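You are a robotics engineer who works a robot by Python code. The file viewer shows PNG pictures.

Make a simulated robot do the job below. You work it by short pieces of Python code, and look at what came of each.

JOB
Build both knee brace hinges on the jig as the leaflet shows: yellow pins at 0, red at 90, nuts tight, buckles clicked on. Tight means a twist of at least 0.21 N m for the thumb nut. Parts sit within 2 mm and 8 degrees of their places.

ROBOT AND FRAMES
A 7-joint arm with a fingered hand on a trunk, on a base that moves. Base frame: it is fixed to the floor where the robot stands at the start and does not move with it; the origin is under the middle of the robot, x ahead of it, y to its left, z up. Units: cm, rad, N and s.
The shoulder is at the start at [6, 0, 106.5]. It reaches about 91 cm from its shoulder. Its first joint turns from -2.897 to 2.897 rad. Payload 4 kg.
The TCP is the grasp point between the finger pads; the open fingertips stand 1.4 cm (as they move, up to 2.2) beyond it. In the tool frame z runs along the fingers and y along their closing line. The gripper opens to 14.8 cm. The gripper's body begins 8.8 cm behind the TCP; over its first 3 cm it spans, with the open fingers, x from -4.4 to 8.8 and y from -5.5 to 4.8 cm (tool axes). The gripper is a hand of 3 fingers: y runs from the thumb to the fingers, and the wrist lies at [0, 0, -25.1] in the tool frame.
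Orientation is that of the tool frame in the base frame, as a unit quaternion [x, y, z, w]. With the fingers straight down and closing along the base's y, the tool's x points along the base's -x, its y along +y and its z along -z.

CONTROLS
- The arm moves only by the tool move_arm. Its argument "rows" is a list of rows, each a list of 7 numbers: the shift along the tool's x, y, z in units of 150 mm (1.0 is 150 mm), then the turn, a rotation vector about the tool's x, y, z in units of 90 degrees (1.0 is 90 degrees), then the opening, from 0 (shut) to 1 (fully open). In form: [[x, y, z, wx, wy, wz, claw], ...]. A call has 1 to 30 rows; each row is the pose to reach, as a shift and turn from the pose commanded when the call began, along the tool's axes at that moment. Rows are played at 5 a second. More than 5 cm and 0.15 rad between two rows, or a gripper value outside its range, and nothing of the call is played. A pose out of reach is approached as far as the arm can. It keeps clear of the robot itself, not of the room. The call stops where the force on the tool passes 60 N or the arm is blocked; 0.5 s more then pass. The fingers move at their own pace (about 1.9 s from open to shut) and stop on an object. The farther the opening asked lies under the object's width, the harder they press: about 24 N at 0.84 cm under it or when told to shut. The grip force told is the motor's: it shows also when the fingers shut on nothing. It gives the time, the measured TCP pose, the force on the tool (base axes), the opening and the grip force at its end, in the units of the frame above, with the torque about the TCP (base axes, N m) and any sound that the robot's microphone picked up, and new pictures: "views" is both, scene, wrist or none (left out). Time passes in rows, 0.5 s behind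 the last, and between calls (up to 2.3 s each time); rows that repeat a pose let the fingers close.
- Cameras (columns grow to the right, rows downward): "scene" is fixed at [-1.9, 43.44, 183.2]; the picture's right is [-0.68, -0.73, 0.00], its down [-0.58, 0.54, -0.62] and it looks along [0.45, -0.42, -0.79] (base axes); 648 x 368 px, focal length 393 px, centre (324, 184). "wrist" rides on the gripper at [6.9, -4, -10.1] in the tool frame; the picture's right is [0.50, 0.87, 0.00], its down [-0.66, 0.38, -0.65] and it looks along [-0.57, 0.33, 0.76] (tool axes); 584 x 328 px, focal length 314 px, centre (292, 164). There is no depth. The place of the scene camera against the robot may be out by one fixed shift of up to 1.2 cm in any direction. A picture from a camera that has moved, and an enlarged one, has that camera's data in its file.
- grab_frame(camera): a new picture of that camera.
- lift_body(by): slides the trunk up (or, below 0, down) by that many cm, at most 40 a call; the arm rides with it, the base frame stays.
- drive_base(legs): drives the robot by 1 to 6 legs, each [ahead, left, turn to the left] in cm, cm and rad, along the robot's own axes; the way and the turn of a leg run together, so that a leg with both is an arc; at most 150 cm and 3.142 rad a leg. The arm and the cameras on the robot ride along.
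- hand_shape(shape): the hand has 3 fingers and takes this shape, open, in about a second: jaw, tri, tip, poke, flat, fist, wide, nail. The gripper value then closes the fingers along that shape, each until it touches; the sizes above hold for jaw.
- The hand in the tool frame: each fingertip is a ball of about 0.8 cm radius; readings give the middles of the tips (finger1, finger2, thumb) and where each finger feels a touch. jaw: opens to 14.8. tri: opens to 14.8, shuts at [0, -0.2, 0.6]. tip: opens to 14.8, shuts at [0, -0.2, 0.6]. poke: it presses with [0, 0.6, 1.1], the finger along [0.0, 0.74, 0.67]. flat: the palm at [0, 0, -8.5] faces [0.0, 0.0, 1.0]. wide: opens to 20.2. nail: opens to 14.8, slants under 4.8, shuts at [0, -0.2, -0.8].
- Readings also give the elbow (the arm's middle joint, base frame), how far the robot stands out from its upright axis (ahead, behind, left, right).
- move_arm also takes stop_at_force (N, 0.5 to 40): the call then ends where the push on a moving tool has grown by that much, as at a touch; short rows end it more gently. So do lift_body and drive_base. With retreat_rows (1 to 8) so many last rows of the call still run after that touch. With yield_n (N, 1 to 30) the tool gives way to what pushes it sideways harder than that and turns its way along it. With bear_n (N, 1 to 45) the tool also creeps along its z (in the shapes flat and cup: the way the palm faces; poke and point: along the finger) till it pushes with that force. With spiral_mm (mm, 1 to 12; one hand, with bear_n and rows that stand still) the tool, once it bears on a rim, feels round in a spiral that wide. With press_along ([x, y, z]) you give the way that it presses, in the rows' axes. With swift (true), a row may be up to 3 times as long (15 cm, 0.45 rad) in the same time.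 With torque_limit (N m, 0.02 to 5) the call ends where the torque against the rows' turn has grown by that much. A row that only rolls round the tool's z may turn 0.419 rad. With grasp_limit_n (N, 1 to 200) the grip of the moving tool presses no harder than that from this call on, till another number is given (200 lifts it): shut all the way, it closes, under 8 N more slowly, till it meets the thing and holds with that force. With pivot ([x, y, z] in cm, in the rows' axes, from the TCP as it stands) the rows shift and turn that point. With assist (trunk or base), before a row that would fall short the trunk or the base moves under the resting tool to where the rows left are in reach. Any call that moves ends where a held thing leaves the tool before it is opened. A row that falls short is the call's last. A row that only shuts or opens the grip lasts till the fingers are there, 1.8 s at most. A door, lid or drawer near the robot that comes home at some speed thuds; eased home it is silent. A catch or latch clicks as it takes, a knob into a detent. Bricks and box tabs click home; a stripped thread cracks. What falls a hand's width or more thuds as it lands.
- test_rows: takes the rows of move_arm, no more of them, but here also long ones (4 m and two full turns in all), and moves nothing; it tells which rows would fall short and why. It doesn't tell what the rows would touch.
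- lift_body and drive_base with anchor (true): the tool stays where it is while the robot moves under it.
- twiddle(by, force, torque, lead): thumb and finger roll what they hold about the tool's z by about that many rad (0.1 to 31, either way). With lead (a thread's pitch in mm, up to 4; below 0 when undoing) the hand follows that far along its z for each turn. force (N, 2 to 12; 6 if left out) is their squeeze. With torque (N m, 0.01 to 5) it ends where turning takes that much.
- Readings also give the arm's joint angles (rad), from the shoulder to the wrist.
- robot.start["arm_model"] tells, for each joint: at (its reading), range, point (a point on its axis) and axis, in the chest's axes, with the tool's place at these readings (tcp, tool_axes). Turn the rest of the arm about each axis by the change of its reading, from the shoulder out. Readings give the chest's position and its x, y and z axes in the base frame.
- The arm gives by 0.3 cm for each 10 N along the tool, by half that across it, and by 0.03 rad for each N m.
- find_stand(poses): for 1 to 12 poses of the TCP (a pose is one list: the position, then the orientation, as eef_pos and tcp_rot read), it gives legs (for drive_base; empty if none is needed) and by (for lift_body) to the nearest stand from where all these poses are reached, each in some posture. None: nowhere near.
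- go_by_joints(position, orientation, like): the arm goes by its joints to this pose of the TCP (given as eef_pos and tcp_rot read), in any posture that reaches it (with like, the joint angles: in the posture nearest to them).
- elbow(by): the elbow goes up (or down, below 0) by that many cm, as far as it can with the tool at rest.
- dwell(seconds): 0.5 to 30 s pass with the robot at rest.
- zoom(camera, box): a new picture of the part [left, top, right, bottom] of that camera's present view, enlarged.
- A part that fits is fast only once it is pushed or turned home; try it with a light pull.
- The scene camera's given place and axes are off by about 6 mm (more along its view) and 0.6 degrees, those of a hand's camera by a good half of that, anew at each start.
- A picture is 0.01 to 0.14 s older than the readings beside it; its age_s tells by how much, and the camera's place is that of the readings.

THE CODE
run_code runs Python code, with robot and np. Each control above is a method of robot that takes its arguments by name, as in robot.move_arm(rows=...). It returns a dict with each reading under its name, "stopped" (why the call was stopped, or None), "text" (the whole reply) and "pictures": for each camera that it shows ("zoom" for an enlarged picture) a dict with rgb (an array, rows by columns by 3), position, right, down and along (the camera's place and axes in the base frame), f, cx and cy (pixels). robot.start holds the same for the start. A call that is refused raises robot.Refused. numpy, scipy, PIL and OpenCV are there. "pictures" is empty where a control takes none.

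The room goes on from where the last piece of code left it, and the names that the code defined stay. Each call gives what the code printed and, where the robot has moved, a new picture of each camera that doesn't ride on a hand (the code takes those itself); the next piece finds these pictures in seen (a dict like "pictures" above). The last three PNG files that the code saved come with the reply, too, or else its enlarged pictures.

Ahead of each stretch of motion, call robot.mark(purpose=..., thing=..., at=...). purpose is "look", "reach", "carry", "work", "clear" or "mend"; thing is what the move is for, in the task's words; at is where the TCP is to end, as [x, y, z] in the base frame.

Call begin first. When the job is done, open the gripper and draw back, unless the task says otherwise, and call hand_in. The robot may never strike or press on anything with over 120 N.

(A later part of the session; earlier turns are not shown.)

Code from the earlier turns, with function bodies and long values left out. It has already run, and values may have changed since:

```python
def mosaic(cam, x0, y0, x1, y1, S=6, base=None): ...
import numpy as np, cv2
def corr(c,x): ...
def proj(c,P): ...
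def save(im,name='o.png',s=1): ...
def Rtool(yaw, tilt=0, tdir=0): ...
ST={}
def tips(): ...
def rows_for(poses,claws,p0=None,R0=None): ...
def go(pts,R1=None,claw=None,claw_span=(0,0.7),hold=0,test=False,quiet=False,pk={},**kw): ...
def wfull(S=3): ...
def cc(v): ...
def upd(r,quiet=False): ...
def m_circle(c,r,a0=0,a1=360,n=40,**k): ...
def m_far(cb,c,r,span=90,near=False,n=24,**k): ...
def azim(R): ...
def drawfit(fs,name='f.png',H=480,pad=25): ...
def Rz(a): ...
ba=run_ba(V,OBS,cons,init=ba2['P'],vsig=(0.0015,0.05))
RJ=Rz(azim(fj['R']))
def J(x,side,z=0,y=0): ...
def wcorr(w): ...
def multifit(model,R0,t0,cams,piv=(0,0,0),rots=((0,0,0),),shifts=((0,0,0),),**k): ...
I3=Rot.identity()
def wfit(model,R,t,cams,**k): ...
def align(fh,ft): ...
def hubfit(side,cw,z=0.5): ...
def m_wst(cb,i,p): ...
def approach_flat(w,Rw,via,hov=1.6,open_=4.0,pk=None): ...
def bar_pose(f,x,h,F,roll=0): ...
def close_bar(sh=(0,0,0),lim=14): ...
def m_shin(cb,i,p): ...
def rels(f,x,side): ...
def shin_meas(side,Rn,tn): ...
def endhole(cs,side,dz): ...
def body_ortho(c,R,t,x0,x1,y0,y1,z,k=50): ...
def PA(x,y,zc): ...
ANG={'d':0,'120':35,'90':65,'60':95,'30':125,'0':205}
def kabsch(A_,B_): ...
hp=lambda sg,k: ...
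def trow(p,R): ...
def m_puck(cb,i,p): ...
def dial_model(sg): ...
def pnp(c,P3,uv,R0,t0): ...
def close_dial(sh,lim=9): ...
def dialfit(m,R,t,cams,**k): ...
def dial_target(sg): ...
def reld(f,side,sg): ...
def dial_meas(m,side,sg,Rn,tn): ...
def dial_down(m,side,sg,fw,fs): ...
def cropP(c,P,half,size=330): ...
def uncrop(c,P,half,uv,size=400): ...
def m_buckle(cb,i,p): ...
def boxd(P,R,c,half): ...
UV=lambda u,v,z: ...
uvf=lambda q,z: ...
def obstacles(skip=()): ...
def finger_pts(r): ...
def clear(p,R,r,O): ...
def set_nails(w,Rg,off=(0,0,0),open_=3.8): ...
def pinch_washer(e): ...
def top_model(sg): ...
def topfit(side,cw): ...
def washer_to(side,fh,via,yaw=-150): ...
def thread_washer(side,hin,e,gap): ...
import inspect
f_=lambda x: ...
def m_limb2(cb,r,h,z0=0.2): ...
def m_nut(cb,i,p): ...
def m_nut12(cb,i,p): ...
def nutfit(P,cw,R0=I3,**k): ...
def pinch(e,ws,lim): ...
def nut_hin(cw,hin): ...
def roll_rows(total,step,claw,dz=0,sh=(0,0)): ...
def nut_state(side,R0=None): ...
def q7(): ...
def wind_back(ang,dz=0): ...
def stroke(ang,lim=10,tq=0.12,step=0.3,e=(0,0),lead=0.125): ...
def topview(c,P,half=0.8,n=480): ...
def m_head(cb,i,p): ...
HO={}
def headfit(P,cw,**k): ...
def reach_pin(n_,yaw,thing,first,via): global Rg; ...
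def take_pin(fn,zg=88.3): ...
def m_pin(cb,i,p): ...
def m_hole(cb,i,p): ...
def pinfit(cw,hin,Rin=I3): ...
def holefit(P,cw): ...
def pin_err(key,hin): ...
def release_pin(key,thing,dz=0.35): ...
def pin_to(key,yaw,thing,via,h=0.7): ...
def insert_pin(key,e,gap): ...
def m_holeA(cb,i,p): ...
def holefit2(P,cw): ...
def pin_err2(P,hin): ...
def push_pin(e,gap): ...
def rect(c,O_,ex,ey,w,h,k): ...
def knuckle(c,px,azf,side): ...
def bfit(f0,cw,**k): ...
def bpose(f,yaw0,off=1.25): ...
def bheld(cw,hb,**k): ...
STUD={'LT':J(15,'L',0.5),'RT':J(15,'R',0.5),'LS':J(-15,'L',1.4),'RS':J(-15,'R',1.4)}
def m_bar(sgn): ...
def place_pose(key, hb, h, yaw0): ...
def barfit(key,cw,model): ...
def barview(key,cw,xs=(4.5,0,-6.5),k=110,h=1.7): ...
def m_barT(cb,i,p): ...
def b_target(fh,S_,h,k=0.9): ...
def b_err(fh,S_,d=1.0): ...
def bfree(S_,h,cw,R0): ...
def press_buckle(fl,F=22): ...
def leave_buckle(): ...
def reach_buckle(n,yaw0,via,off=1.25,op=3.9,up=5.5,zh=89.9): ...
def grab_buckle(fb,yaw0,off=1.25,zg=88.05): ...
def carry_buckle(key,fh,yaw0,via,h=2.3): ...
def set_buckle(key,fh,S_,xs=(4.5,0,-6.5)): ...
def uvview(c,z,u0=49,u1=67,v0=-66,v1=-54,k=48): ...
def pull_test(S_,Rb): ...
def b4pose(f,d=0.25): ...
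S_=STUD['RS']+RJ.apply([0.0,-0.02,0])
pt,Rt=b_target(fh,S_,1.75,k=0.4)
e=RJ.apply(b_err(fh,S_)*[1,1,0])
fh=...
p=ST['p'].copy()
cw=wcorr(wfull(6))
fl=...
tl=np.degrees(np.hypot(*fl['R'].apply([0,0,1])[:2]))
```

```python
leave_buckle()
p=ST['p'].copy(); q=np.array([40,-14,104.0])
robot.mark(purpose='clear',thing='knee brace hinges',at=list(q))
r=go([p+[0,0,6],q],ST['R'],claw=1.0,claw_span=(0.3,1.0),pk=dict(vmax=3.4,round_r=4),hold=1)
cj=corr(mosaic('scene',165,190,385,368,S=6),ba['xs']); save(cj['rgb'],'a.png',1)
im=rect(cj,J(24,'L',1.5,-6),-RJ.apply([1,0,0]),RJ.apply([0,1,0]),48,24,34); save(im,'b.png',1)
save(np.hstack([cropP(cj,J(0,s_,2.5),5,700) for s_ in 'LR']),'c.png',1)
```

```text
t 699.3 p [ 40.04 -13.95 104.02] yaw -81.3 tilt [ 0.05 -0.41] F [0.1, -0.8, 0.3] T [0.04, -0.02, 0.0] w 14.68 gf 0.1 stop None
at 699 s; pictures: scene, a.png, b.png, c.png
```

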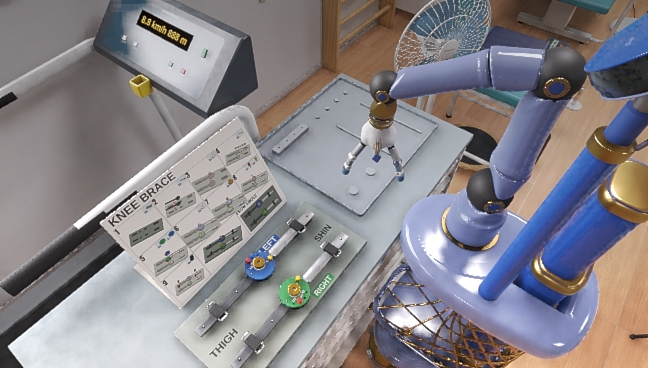

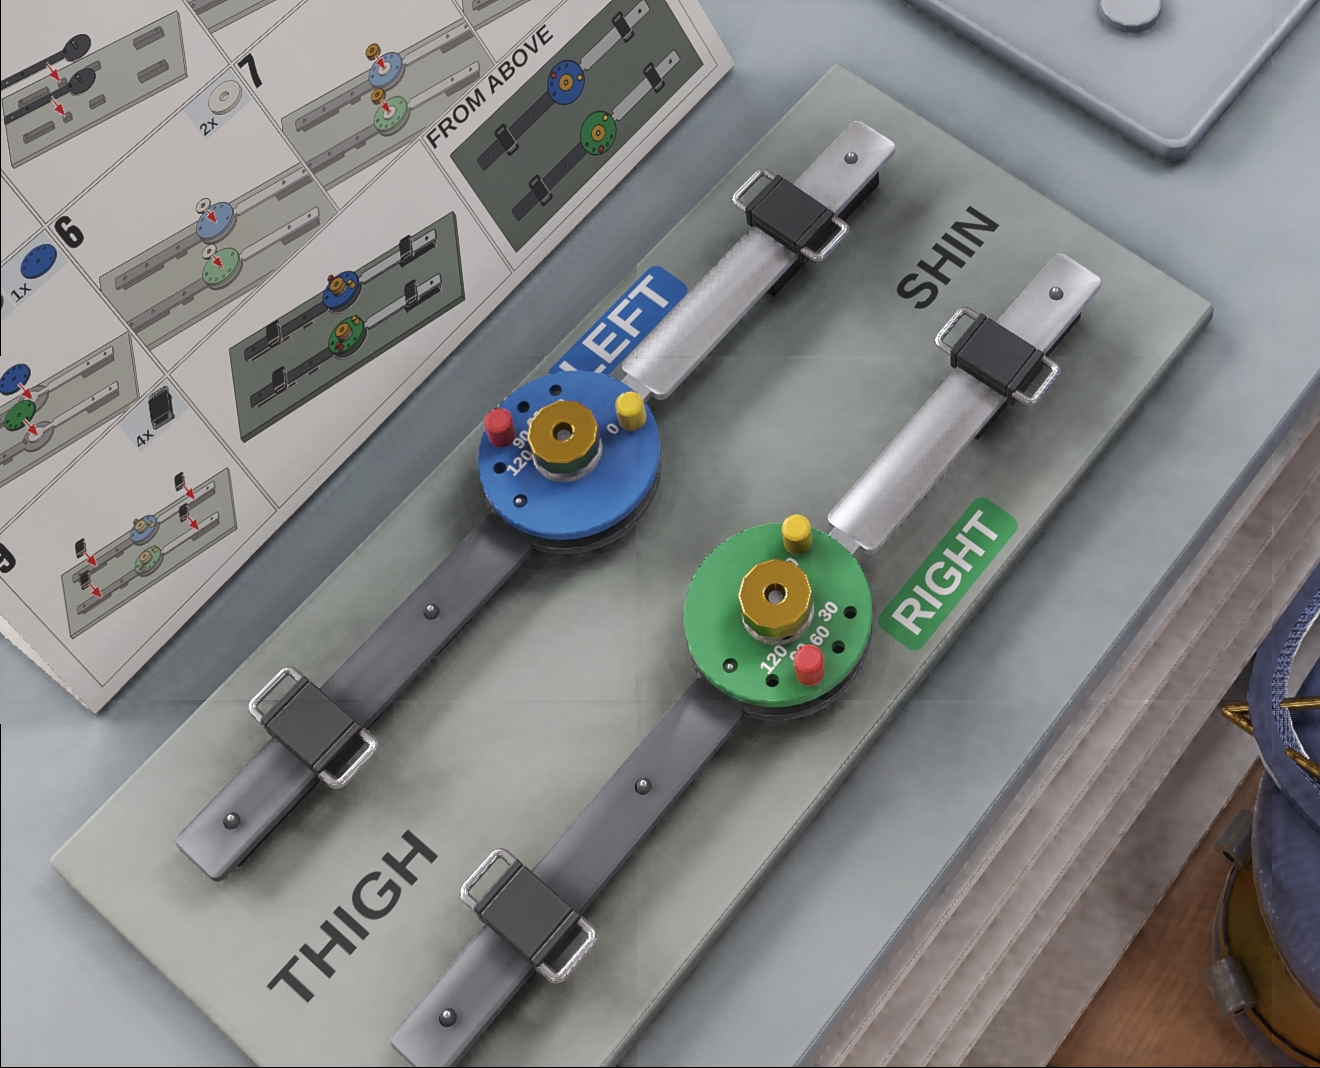

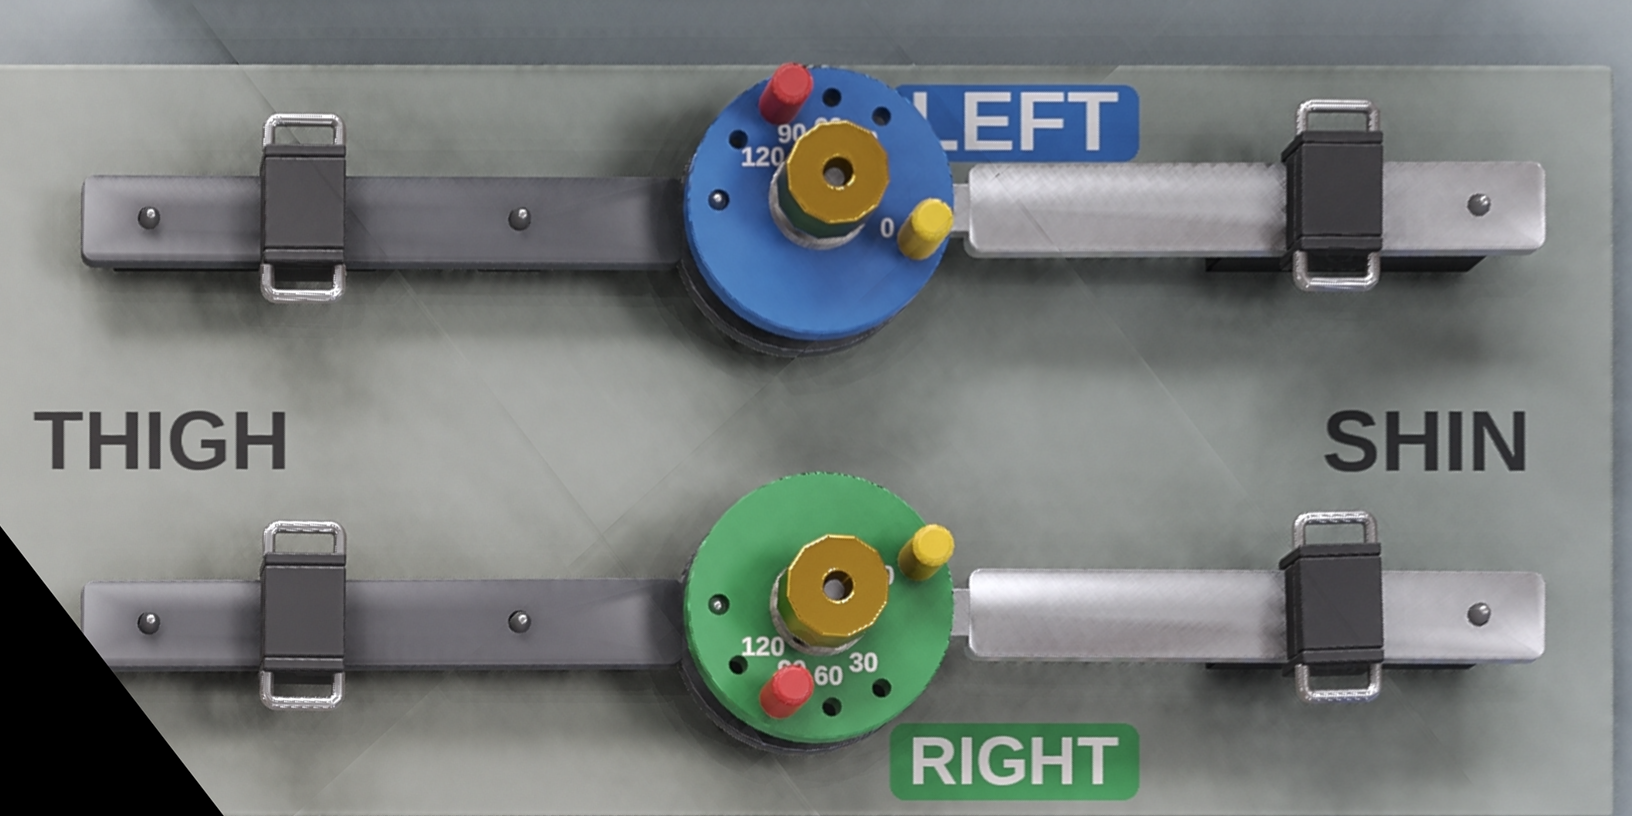

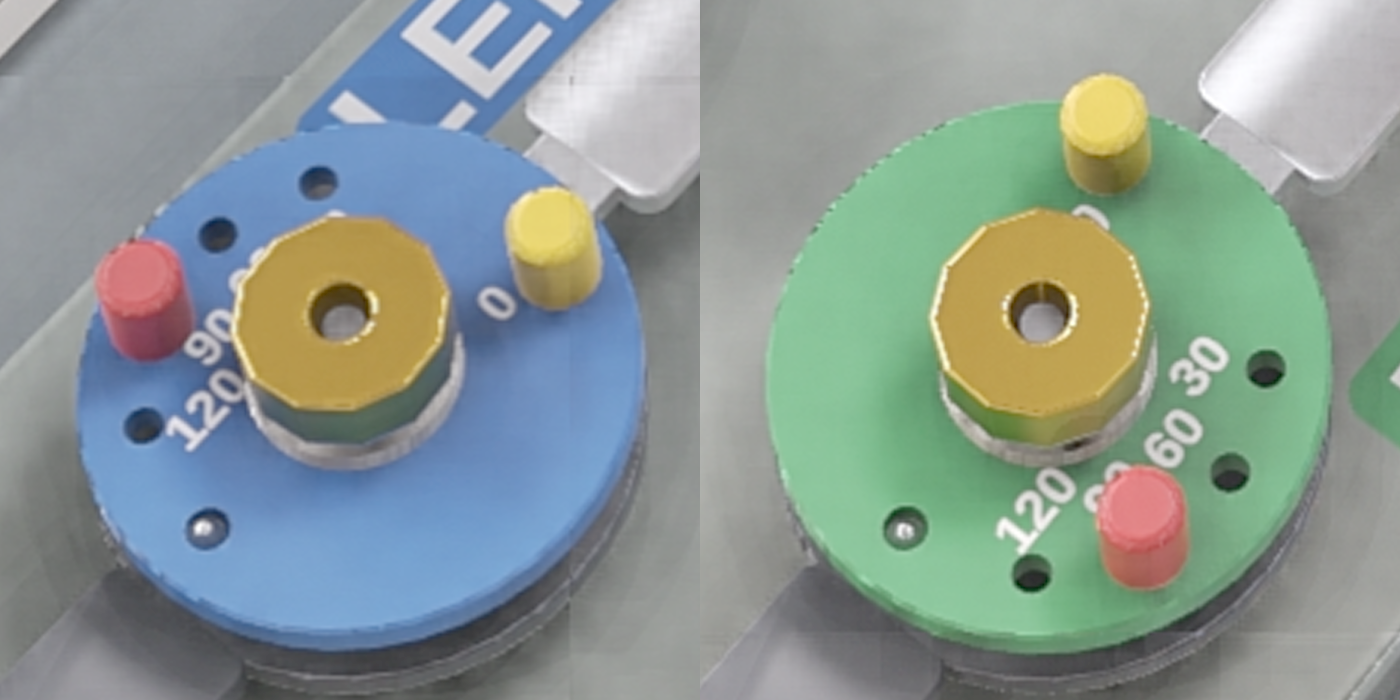

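```python
fs=[]
PP=np.array([0.57,1.45])
for key in HO:
    f=multifit(m_head,I3,HO[key]+[0,0,1.5],[cj],sr=(1e-3,1e-3,1e-4),st=(0.05,0.05,0.3),shifts=[(0,0,0),(0,0,0.2),(0,0,-0.2)],ranges=(0.15,0.1,0.06,0.04)); print(key,'pin top over dial',(f['t']-HO[key]).round(2)); fs.append(f)
for s_ in 'LR':
    f=multifit(m_nut12,I3,J(0,s_,3.78),[cj],rots=[(0,0,a) for a in (0,7.5,15,22.5)],sr=(1e-3,1e-3,0.1),st=(0.03,0.03,0.3),ranges=(0.15,0.1,0.06,0.04)); print(s_,'nut top',(f['t']-J(0,s_,2.38)).round(2)); fs.append(f)
fb_=[]
for key in STUD:
    f=multifit(m_buckle,Rz(azim(RJ)-270),STUD[key]+[0,0,1.0],[cj],sr=(0.02,0.02,0.03),st=(0.05,0.05,0.2),shifts=[(0,0,0),(0,0,0.15),(0,0,-0.15)],ranges=(0.12,0.08,0.05,0.04)); print(key,end=' '); b_err(f,STUD[key]); fb_.append(f)
drawfit(fs,name='f.png',H=260); drawfit(fb_,name='g.png',H=330)
s=robot.grab_frame(camera='scene')['pictures']['scene']; save(np.vstack([robot.start['pictures']['scene']['rgb'],s['rgb']]),'a.png',1.6)
```

```text
inl [38] of 46 t [41.844 21.874 92.443] az 0.00 n [ 0. -0.] par []
L0 pin top over dial [-0.04 -0.04  1.53]
  inl [42] of 46 t [45.079 26.498 92.277] az 0.00 n [ 0. -0.] par []
L90 pin top over dial [-0.01 -0.01  1.37]
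  inl [41] of 46 t [32.492 20.28  92.717] az 0.00 n [ 0. -0.] par []
R0 pin top over dial [0.03 0.02 1.81]
  inl [33] of 46 t [27.893 23.502 92.545] az 0.00 n [ 0. -0.] par []
R90 pin top over dial [0.01 0.02 1.63]
  inl [82] of 100 t [42.606 24.827 92.598] az 2.63 n [-0.  0.] par []
L nut top [-0.    0.    1.29]
  inl [93] of 100 t [30.832 22.809 92.793] az 20.62 n [-0.  0.] par []
R nut top [0.04 0.06 1.48]
  inl [92] of 118 t [40.013 39.636 90.53 ] az -170.96 n [0.84 0.42] par []
LT err jig [-0.034 -0.006 -0.099] daz 0.9 tilt jig [ 0.266 -0.903] top over bar 1.10
  inl [91] of 118 t [28.214 37.558 90.44 ] az -171.34 n [0.97 0.58] par []
RT err jig [-0.027  0.01  -0.008] daz 1.3 tilt jig [ 0.402 -1.053] top over bar 1.01
  inl [88] of 118 t [45.217 10.028 91.41 ] az -169.82 n [-0.3   0.58] par []
LS err jig [ 0.035  0.012 -0.078] daz -0.2 tilt jig [0.627 0.194] top over bar 1.08
  inl [97] of 118 t [33.385  7.939 91.376] az -168.30 n [0.46 0.41] par []
RS err jig [ 0.039 -0.016 -0.045] daz -1.7 tilt jig [ 0.323 -0.524] top over bar 1.04
at 699 s; pictures: f.png, g.png, a.png
```

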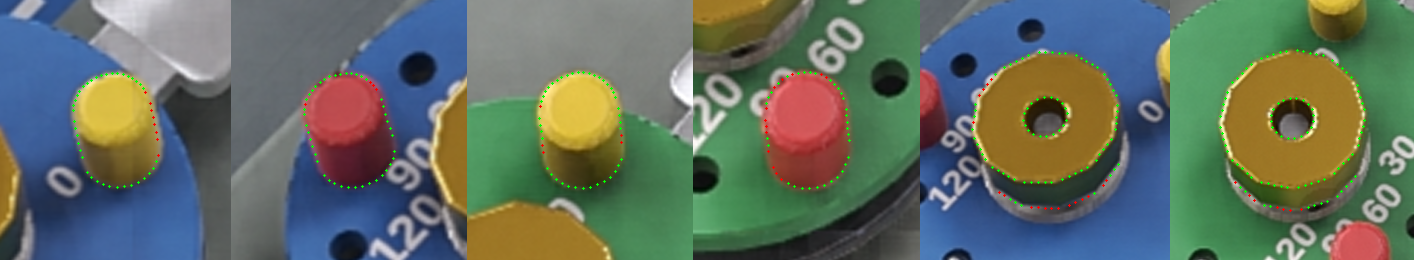

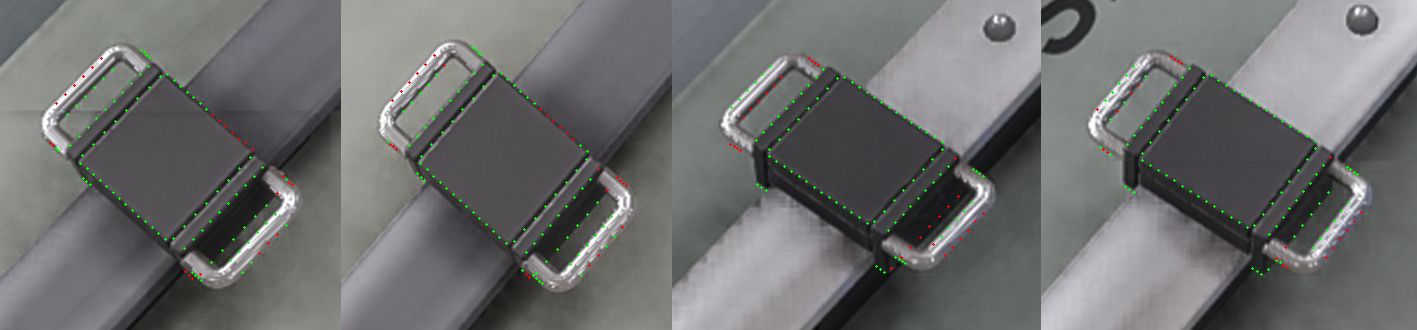

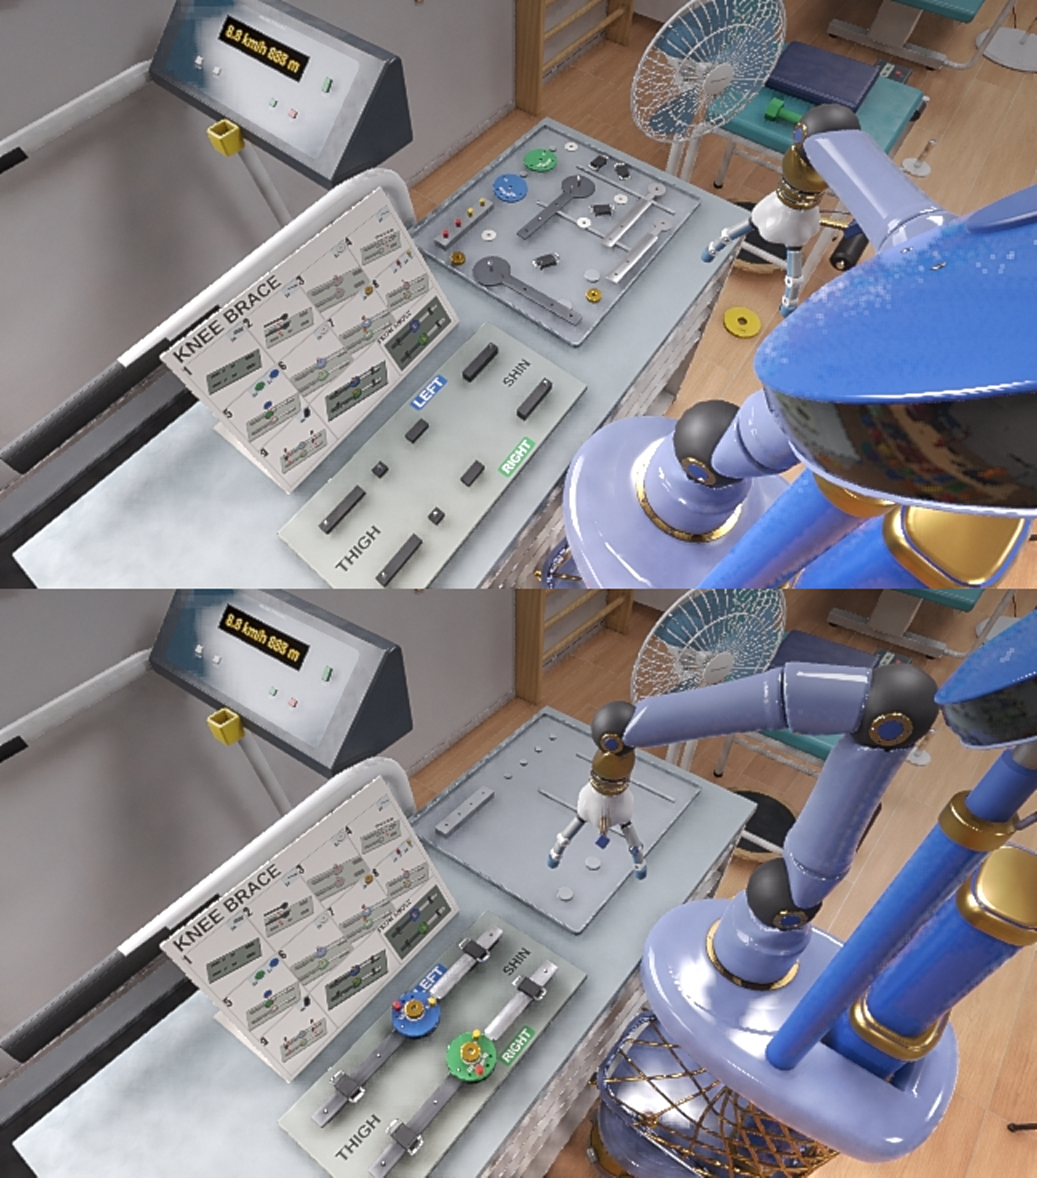

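```python
fs=[]
for side,sg in (('L',-1),('R',1)):
    def m_d(cb,i,p,sg=sg):
        return [m_circle(hp(sg,k)*[1,1,0],0.285,n=24) for k in ANG if k not in ('0','90')]
    d_=multifit(m_d,dial_target(sg),J(0,side,1.98),[cj],sr=(1e-3,1e-3,0.03),st=(0.3,0.3,0.003),ranges=(0.15,0.1,0.06,0.04)); print(side,'dial shift',d_['t']-J(0,side,1.98)); fs.append(d_)
    for k in ('0','90'):
        H_=d_['t']+d_['R'].apply(hp(sg,k)*[1,1,0])
        f=multifit(m_head,I3,H_+[0,0,1.5],[cj],sr=(1e-3,1e-3,1e-4),st=(0.01,0.01,0.3),p0=PP,sp=(0.05,0.2),shifts=[(0,0,0),(0,0,0.2),(0,0,-0.2)],ranges=(0.15,0.1,0.06,0.04)); print('  ',k,'top',(f['t']-H_).round(2),'head bottom over dial %.2f'%(f['t'][2]-H_[2]-f['p'][1])); fs.append(f)
print(ANG); drawfit(fs,name='f.png',H=280)
```

```text
inl [89] of 96 t [42.544 24.793 90.912] az 99.34 n [-0. -0.] par []
L dial shift [-0.064 -0.031 -0.   ]
  inl [46] of 46 t [41.827 21.872 92.411] az -0.00 n [0. 0.] par [0.602 1.351]
   0 top [-0.   -0.01  1.5 ] head bottom over dial 0.15
  inl [44] of 46 t [45.024 26.496 92.337] az -0.00 n [-0.   -0.01] par [0.591 1.384]
   90 top [0.   0.01 1.43] head bottom over dial 0.04
  inl [92] of 96 t [30.868 22.745 90.912] az 100.73 n [ 0. -0.] par []
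R dial shift [ 0.079 -0.001 -0.   ]
  inl [46] of 46 t [32.539 20.254 92.557] az -0.00 n [-0. -0.] par [0.598 1.371]
   0 top [0.   0.   1.65] head bottom over dial 0.27
  inl [40] of 46 t [27.959 23.482 92.377] az -0.00 n [0. 0.] par [0.603 1.42 ]
   90 top [-0.   -0.    1.47] head bottom over dial 0.05
{'d': -0.9, '120': 35, '90': 65, '60': 95, '30': 125, '0': 203.1}
at 699 s; pictures: f.png
```

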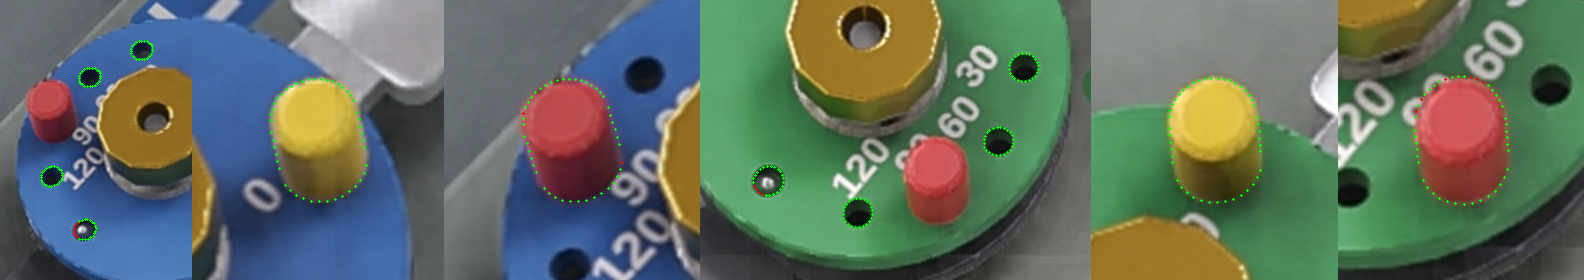

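```python
seen_ids=set(); ims=[]
P=HO['R0']+[0.07,-0.03,0.7]
for k,v in list(globals().items()):
    cs_=[]
    if isinstance(v,dict) and 'vis' in v: cs_=[x[0] for x in v['vis']]
    elif isinstance(v,dict) and 'rgb' in v and 'tp' in v: cs_=[v]
    for c in cs_:
        if id(c['rgb']) in seen_ids or 'tp' not in c: continue
        seen_ids.add(id(c['rgb'])); dd=P-np.array(c['position']); u=proj(c,P); H,W_=c['rgb'].shape[:2]
        if dd@np.array(c['along'])>0 and 0<u[0]<W_ and 0<u[1]<H:
            print(k,np.round(c['tp'],1),u.round(),c['f']); a=cropP(c,P,3,400); cv2.putText(a,k,(5,20),0,0.6,(255,0,0),2); ims.append(a)
while len(ims)%4: ims.append(np.zeros((400,400,3),np.uint8))
save(np.vstack([np.hstack(ims[i:i+4]) for i in range(0,len(ims),4)]),'a.png',1 if len(ims)<=12 else 0.6)
```

```text
W0 [ 18.4 -26.7 110.6] [1679.  522.] 1255.2
W10 [41.  32.9 93.6] [ 70. 566.] 941.4000000000001
fw [30.8 22.6 91.5] [1080.  511.] 941.4000000000001
ft [42.8 24.8 90.9] [174. 622.] 941.4000000000001
fh2 [42.7 24.7 92.1] [199. 547.] 941.4000000000001
g [32.6 20.3 92.8] [1800.  746.] 1882.8000000000002
fl0 [42.8 24.9 91.5] [1076.  842.] 941.4000000000001
cw2 [45.1 26.4 90.6] [ 172. 1459.] 1882.8000000000002
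at 699 s; pictures: a.png
```

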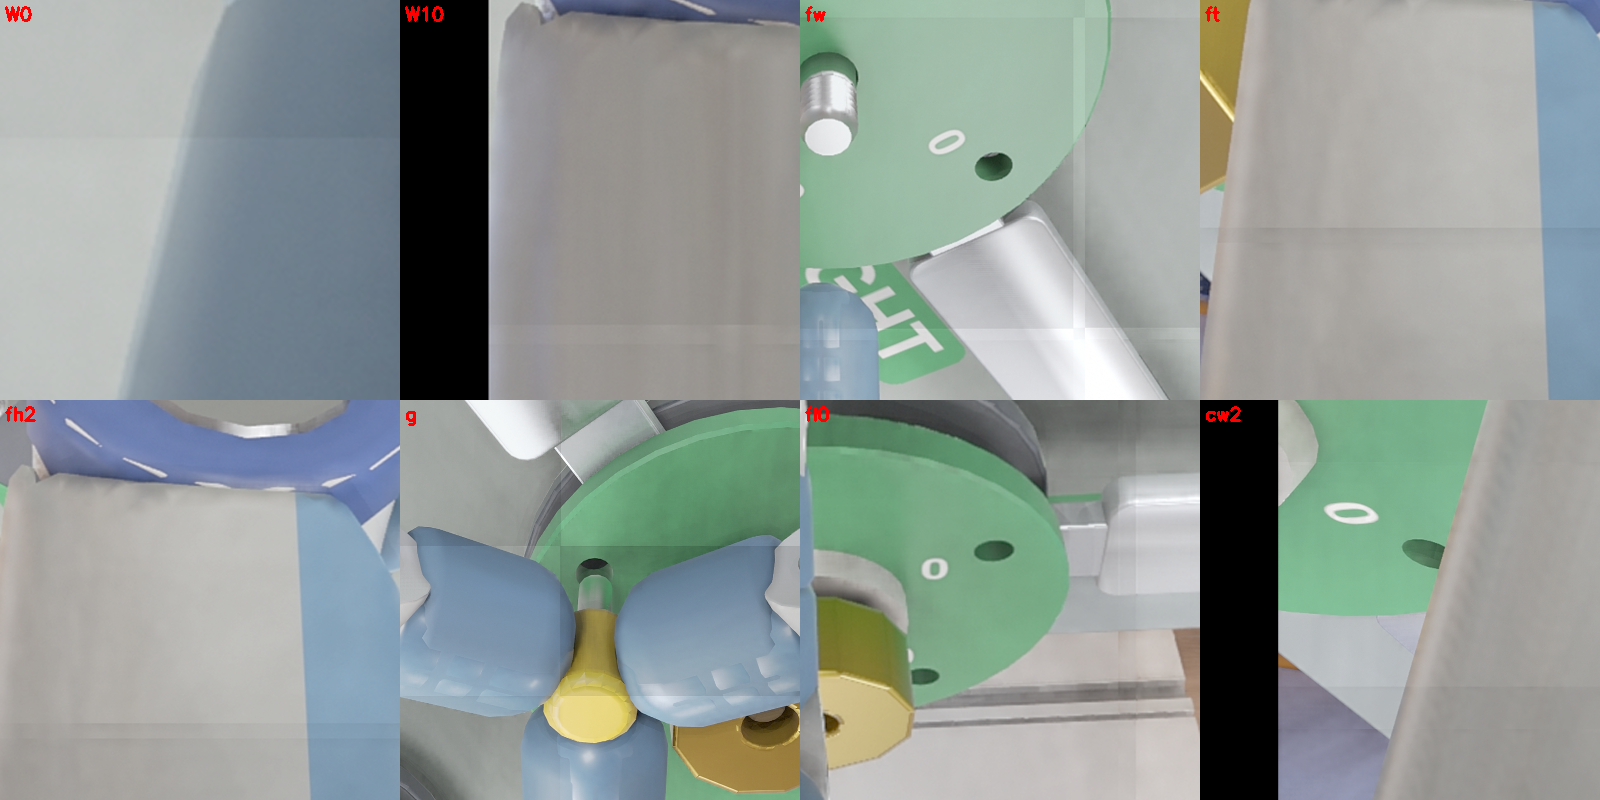

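```python
print(ST['p'],ST['r']['grip_width'])
out=[]
for nm in ('fw','g'):
    c=globals()[nm]['vis'][0][0]
    d_=wfit(top_model(1),dial_target(1),J(0,'R',1.98),[c],sr=(0.002,0.002,0.02),st=(0.3,0.3,0.15),shifts=[(0,0,0),(0.12,0,0),(0.12,-0.1,0)],ranges=(0.2,0.12,0.06,0.04))
    H_=d_['t']+d_['R'].apply(hp(1,'0')*[1,1,0])
    h_=multifit(m_holeA,I3,H_,[c],sr=(1e-3,1e-3,1e-4),st=(0.15,0.15,0.002),ranges=(0.1,0.06,0.03))
    print(nm,'hole 0 off its model place (dial frame)',d_['R'].inv().apply(h_['t']-H_).round(3),'world',(h_['t']-H_).round(3)); out+=[d_,h_]
# dial pose in the final scene picture from rim and holes together
for side,sg in (('L',-1),('R',1)):
    def m_d(cb,i,p,sg=sg):
        return [m_circle(hp(sg,k)*[1,1,0],0.285,n=24) for k in ANG if k not in ('0','90')]+[m_far(cb,[0,0,0],p[0],85,n=60),m_far(cb,[0,0,0],p[0],85,near=True,n=60)]
    d_=multifit(m_d,dial_target(sg),J(0,side,1.98),[cj],sr=(1e-3,1e-3,0.03),st=(0.3,0.3,0.003),p0=[3.88],sp=(0.1,),ranges=(0.15,0.1,0.06,0.04)); out.append(d_)
    for k in ('0','90'):
        H_=d_['t']+d_['R'].apply(hp(sg,k)*[1,1,0])
        f=multifit(m_head,I3,H_+[0,0,1.5],[cj],sr=(1e-3,1e-3,1e-4),st=(0.3,0.3,0.002),p0=[0.6,1.38],sp=(0.02,0.02),ranges=(0.15,0.1,0.06,0.04)); print('  ',side,k,'xy offset if seated',(f['t']-H_).round(3))
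drawfit(out,name='f.png',H=280)
```

```text
[ 40.04  -13.948 104.023] 14.68
  inl [182] of 206 t [30.873 22.791 90.937] az 101.12 n [-0.07  0.02] par []
  inl [26] of 26 t [32.558 20.293 90.94 ] az -0.00 n [0. 0.] par []
fw hole 0 off its model place (dial frame) [-0.017  0.005 -0.   ] world [-0.002 -0.018 -0.   ]
  inl [69] of 206 t [30.91  22.645 90.971] az 100.71 n [ 0.09 -0.05] par []
  inl [23] of 26 t [32.583 20.152 90.966] az 0.00 n [ 0. -0.] par []
g hole 0 off its model place (dial frame) [-0.001 -0.003 -0.   ] world [ 0.003 -0.001 -0.   ]
  inl [185] of 216 t [42.532 24.802 90.912] az 99.15 n [ 0.   -0.01] par [3.884]
  inl [46] of 46 t [41.829 21.863 92.411] az 0.00 n [-0.  0.] par [0.6   1.376]
   L 0 xy offset if seated [ 0.02  -0.028  1.5  ]
  inl [46] of 46 t [44.993 26.529 92.412] az -0.00 n [-0. -0.] par [0.592 1.378]
   L 90 xy offset if seated [-0.021  0.043  1.5  ]
  inl [179] of 216 t [30.86  22.758 90.912] az 100.92 n [ 0.01 -0.01] par [3.886]
  inl [46] of 46 t [32.597 20.216 92.411] az -0.00 n [-0. -0.] par [0.599 1.379]
   R 0 xy offset if seated [ 0.058 -0.056  1.5  ]
  inl [40] of 46 t [27.938 23.494 92.412] az -0.00 n [0. 0.] par [0.605 1.381]
   R 90 xy offset if seated [-0.012  0.006  1.5  ]
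at 699 s; pictures: f.png
```

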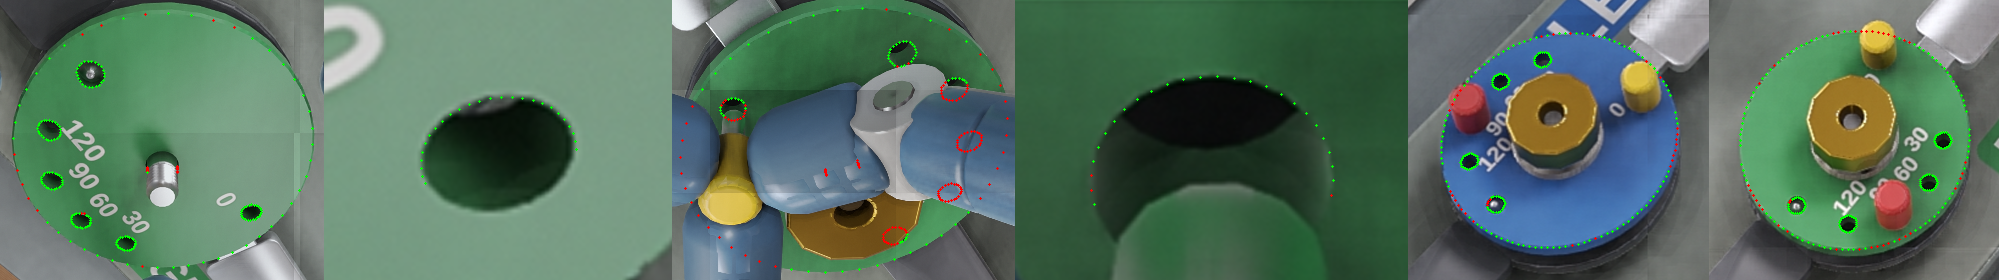

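```python
q=np.array([37.5,-9,102.0]); Rl=Rtool(42); print(trow(q,Rl))
robot.mark(purpose='look',thing='yellow pin',at=list(q))
r=go(q,Rl,pk=dict(vmax=3.0))
cw=wcorr(wfull(6)); save(cw['rgb'],'c.png',0.35)
save(np.hstack([cropP(cw,J(0,s_,2.5),5,750) for s_ in 'LR']),'a.png',1)
```

```text
every row is in reach
t 703.3 p [ 37.51  -9.   101.95] yaw 42.36 tilt [ 0.31 -0.08] F [0.2, -0.5, 0.8] T [-0.01, -0.04, 0.0] w 14.68 gf 0.0 stop None
at 703 s; pictures: scene, c.png, a.png
```

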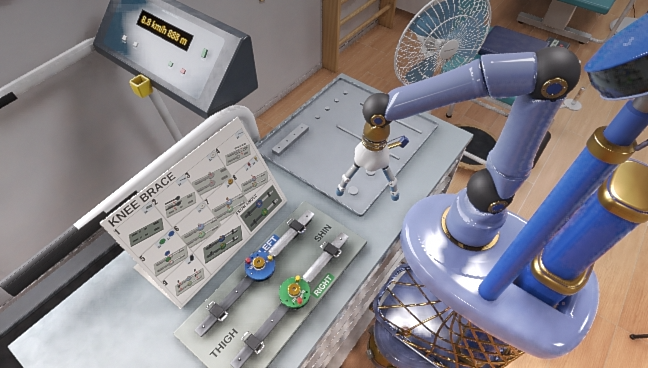

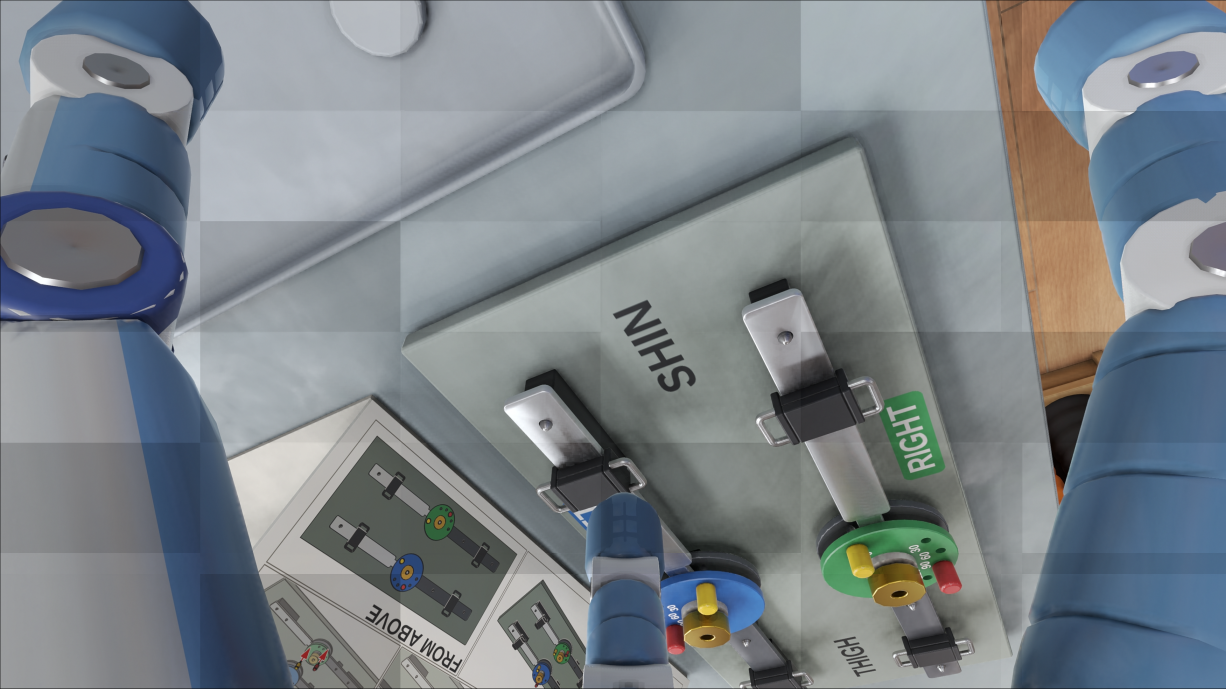

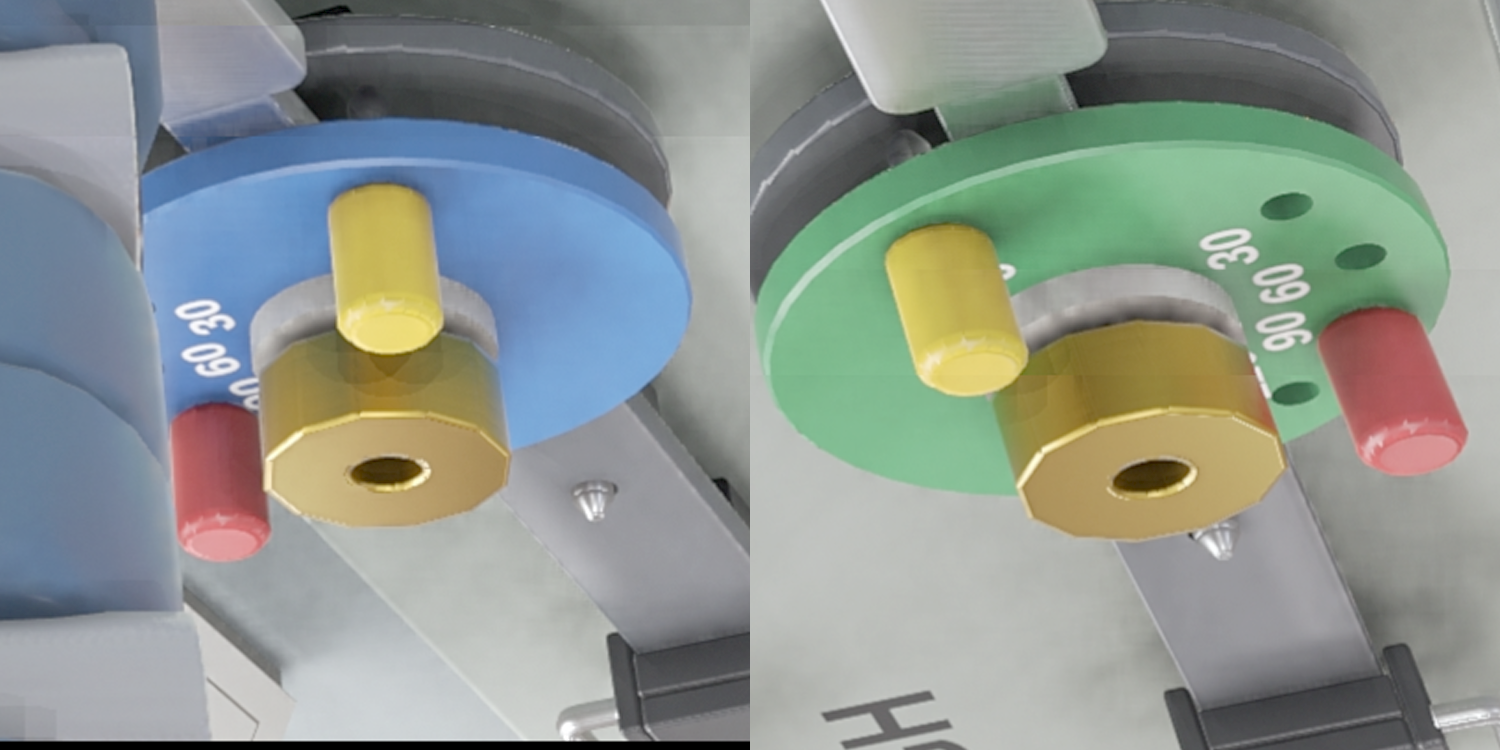

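```python
out=[]
for side,sg,keys in (('R',1,('30','60','120')),('L',-1,())):
    def m_d(cb,i,p,sg=sg,keys=keys):
        return [m_circle(hp(sg,k)*[1,1,0],0.285,n=20) for k in keys]+[m_far(cb,[0,0,0],3.88,80,n=50),m_far(cb,[0,0,-0.57],3.88,70,near=True,n=50),m_far(cb,[0,0,-0.02],3.88,70,near=True,n=30)]
    d_=multifit(m_d,dial_target(sg),J(0,side,1.98),[cw],sr=(1e-3,1e-3,0.01),st=(0.5,0.5,0.003),shifts=[(a,b,0) for a in (-0.25,0,0.25) for b in (-0.5,-0.25,0,0.25,0.5)],ranges=(0.2,0.1,0.06,0.04)); out.append(d_)
    for k in ('0','90'):
        H_=d_['t']+d_['R'].apply(hp(sg,k)*[1,1,0])
        f=multifit(m_head,I3,H_+[0,0,1.5],[cw],sr=(1e-3,1e-3,1e-4),st=(0.02,0.02,0.3),p0=[0.6,1.42],sp=(0.03,0.1),shifts=[(0,0,0),(0,0,0.15),(0,0,-0.15)],ranges=(0.15,0.1,0.06,0.04)); print('  ',side,k,'top over dial',(f['t']-H_).round(2),'head bottom %.2f'%(f['t'][2]-H_[2]-f['p'][1])); out.append(f)
drawfit(out,name='f.png',H=300)
```

```text
inl [110] of 190 t [30.894 22.683 90.911] az 100.64 n [0.02 0.04] par []
  inl [37] of 46 t [32.604 20.192 92.424] az -0.00 n [-0. -0.] par [0.601 1.406]
   R 0 top over dial [0.04 0.   1.51] head bottom 0.10
  inl [38] of 46 t [27.948 23.42  92.476] az 0.00 n [ 0.01 -0.  ] par [0.582 1.583]
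   R 90 top over dial [-0.04 -0.01  1.56] head bottom -0.02
  inl [54] of 130 t [42.582 24.639 90.911] az 99.07 n [-0.01  0.05] par []
  inl [40] of 46 t [41.836 21.731 92.455] az 0.00 n [ 0. -0.] par [0.593 1.418]
   L 0 top over dial [-0.02  0.    1.54] head bottom 0.12
  inl [28] of 46 t [45.025 26.329 92.47 ] az 0.00 n [ 0. -0.] par [0.593 1.464]
   L 90 top over dial [-0.04  0.01  1.56] head bottom 0.10
at 703 s; pictures: f.png
```

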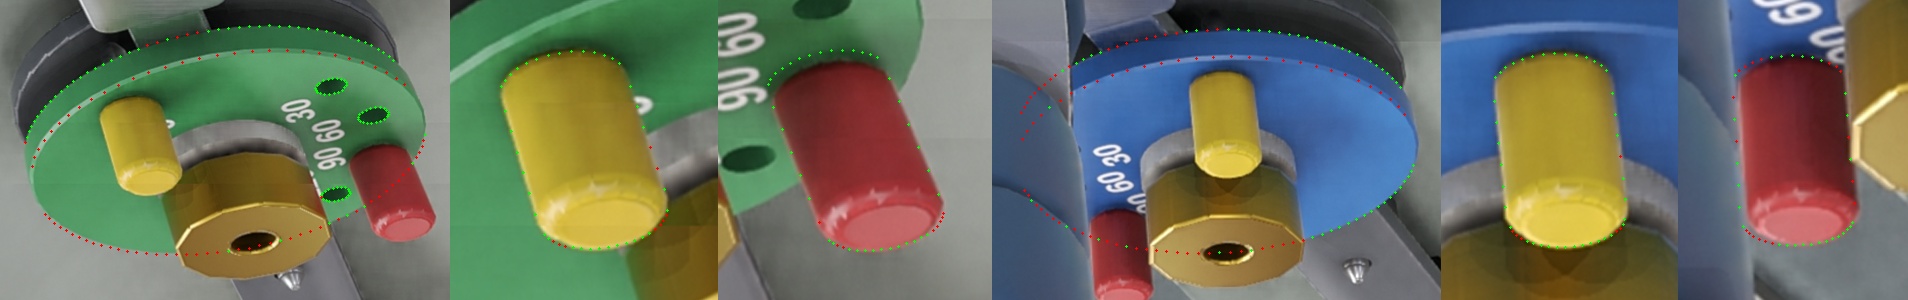

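Request:
hand_in()

```text
Handed in.
```

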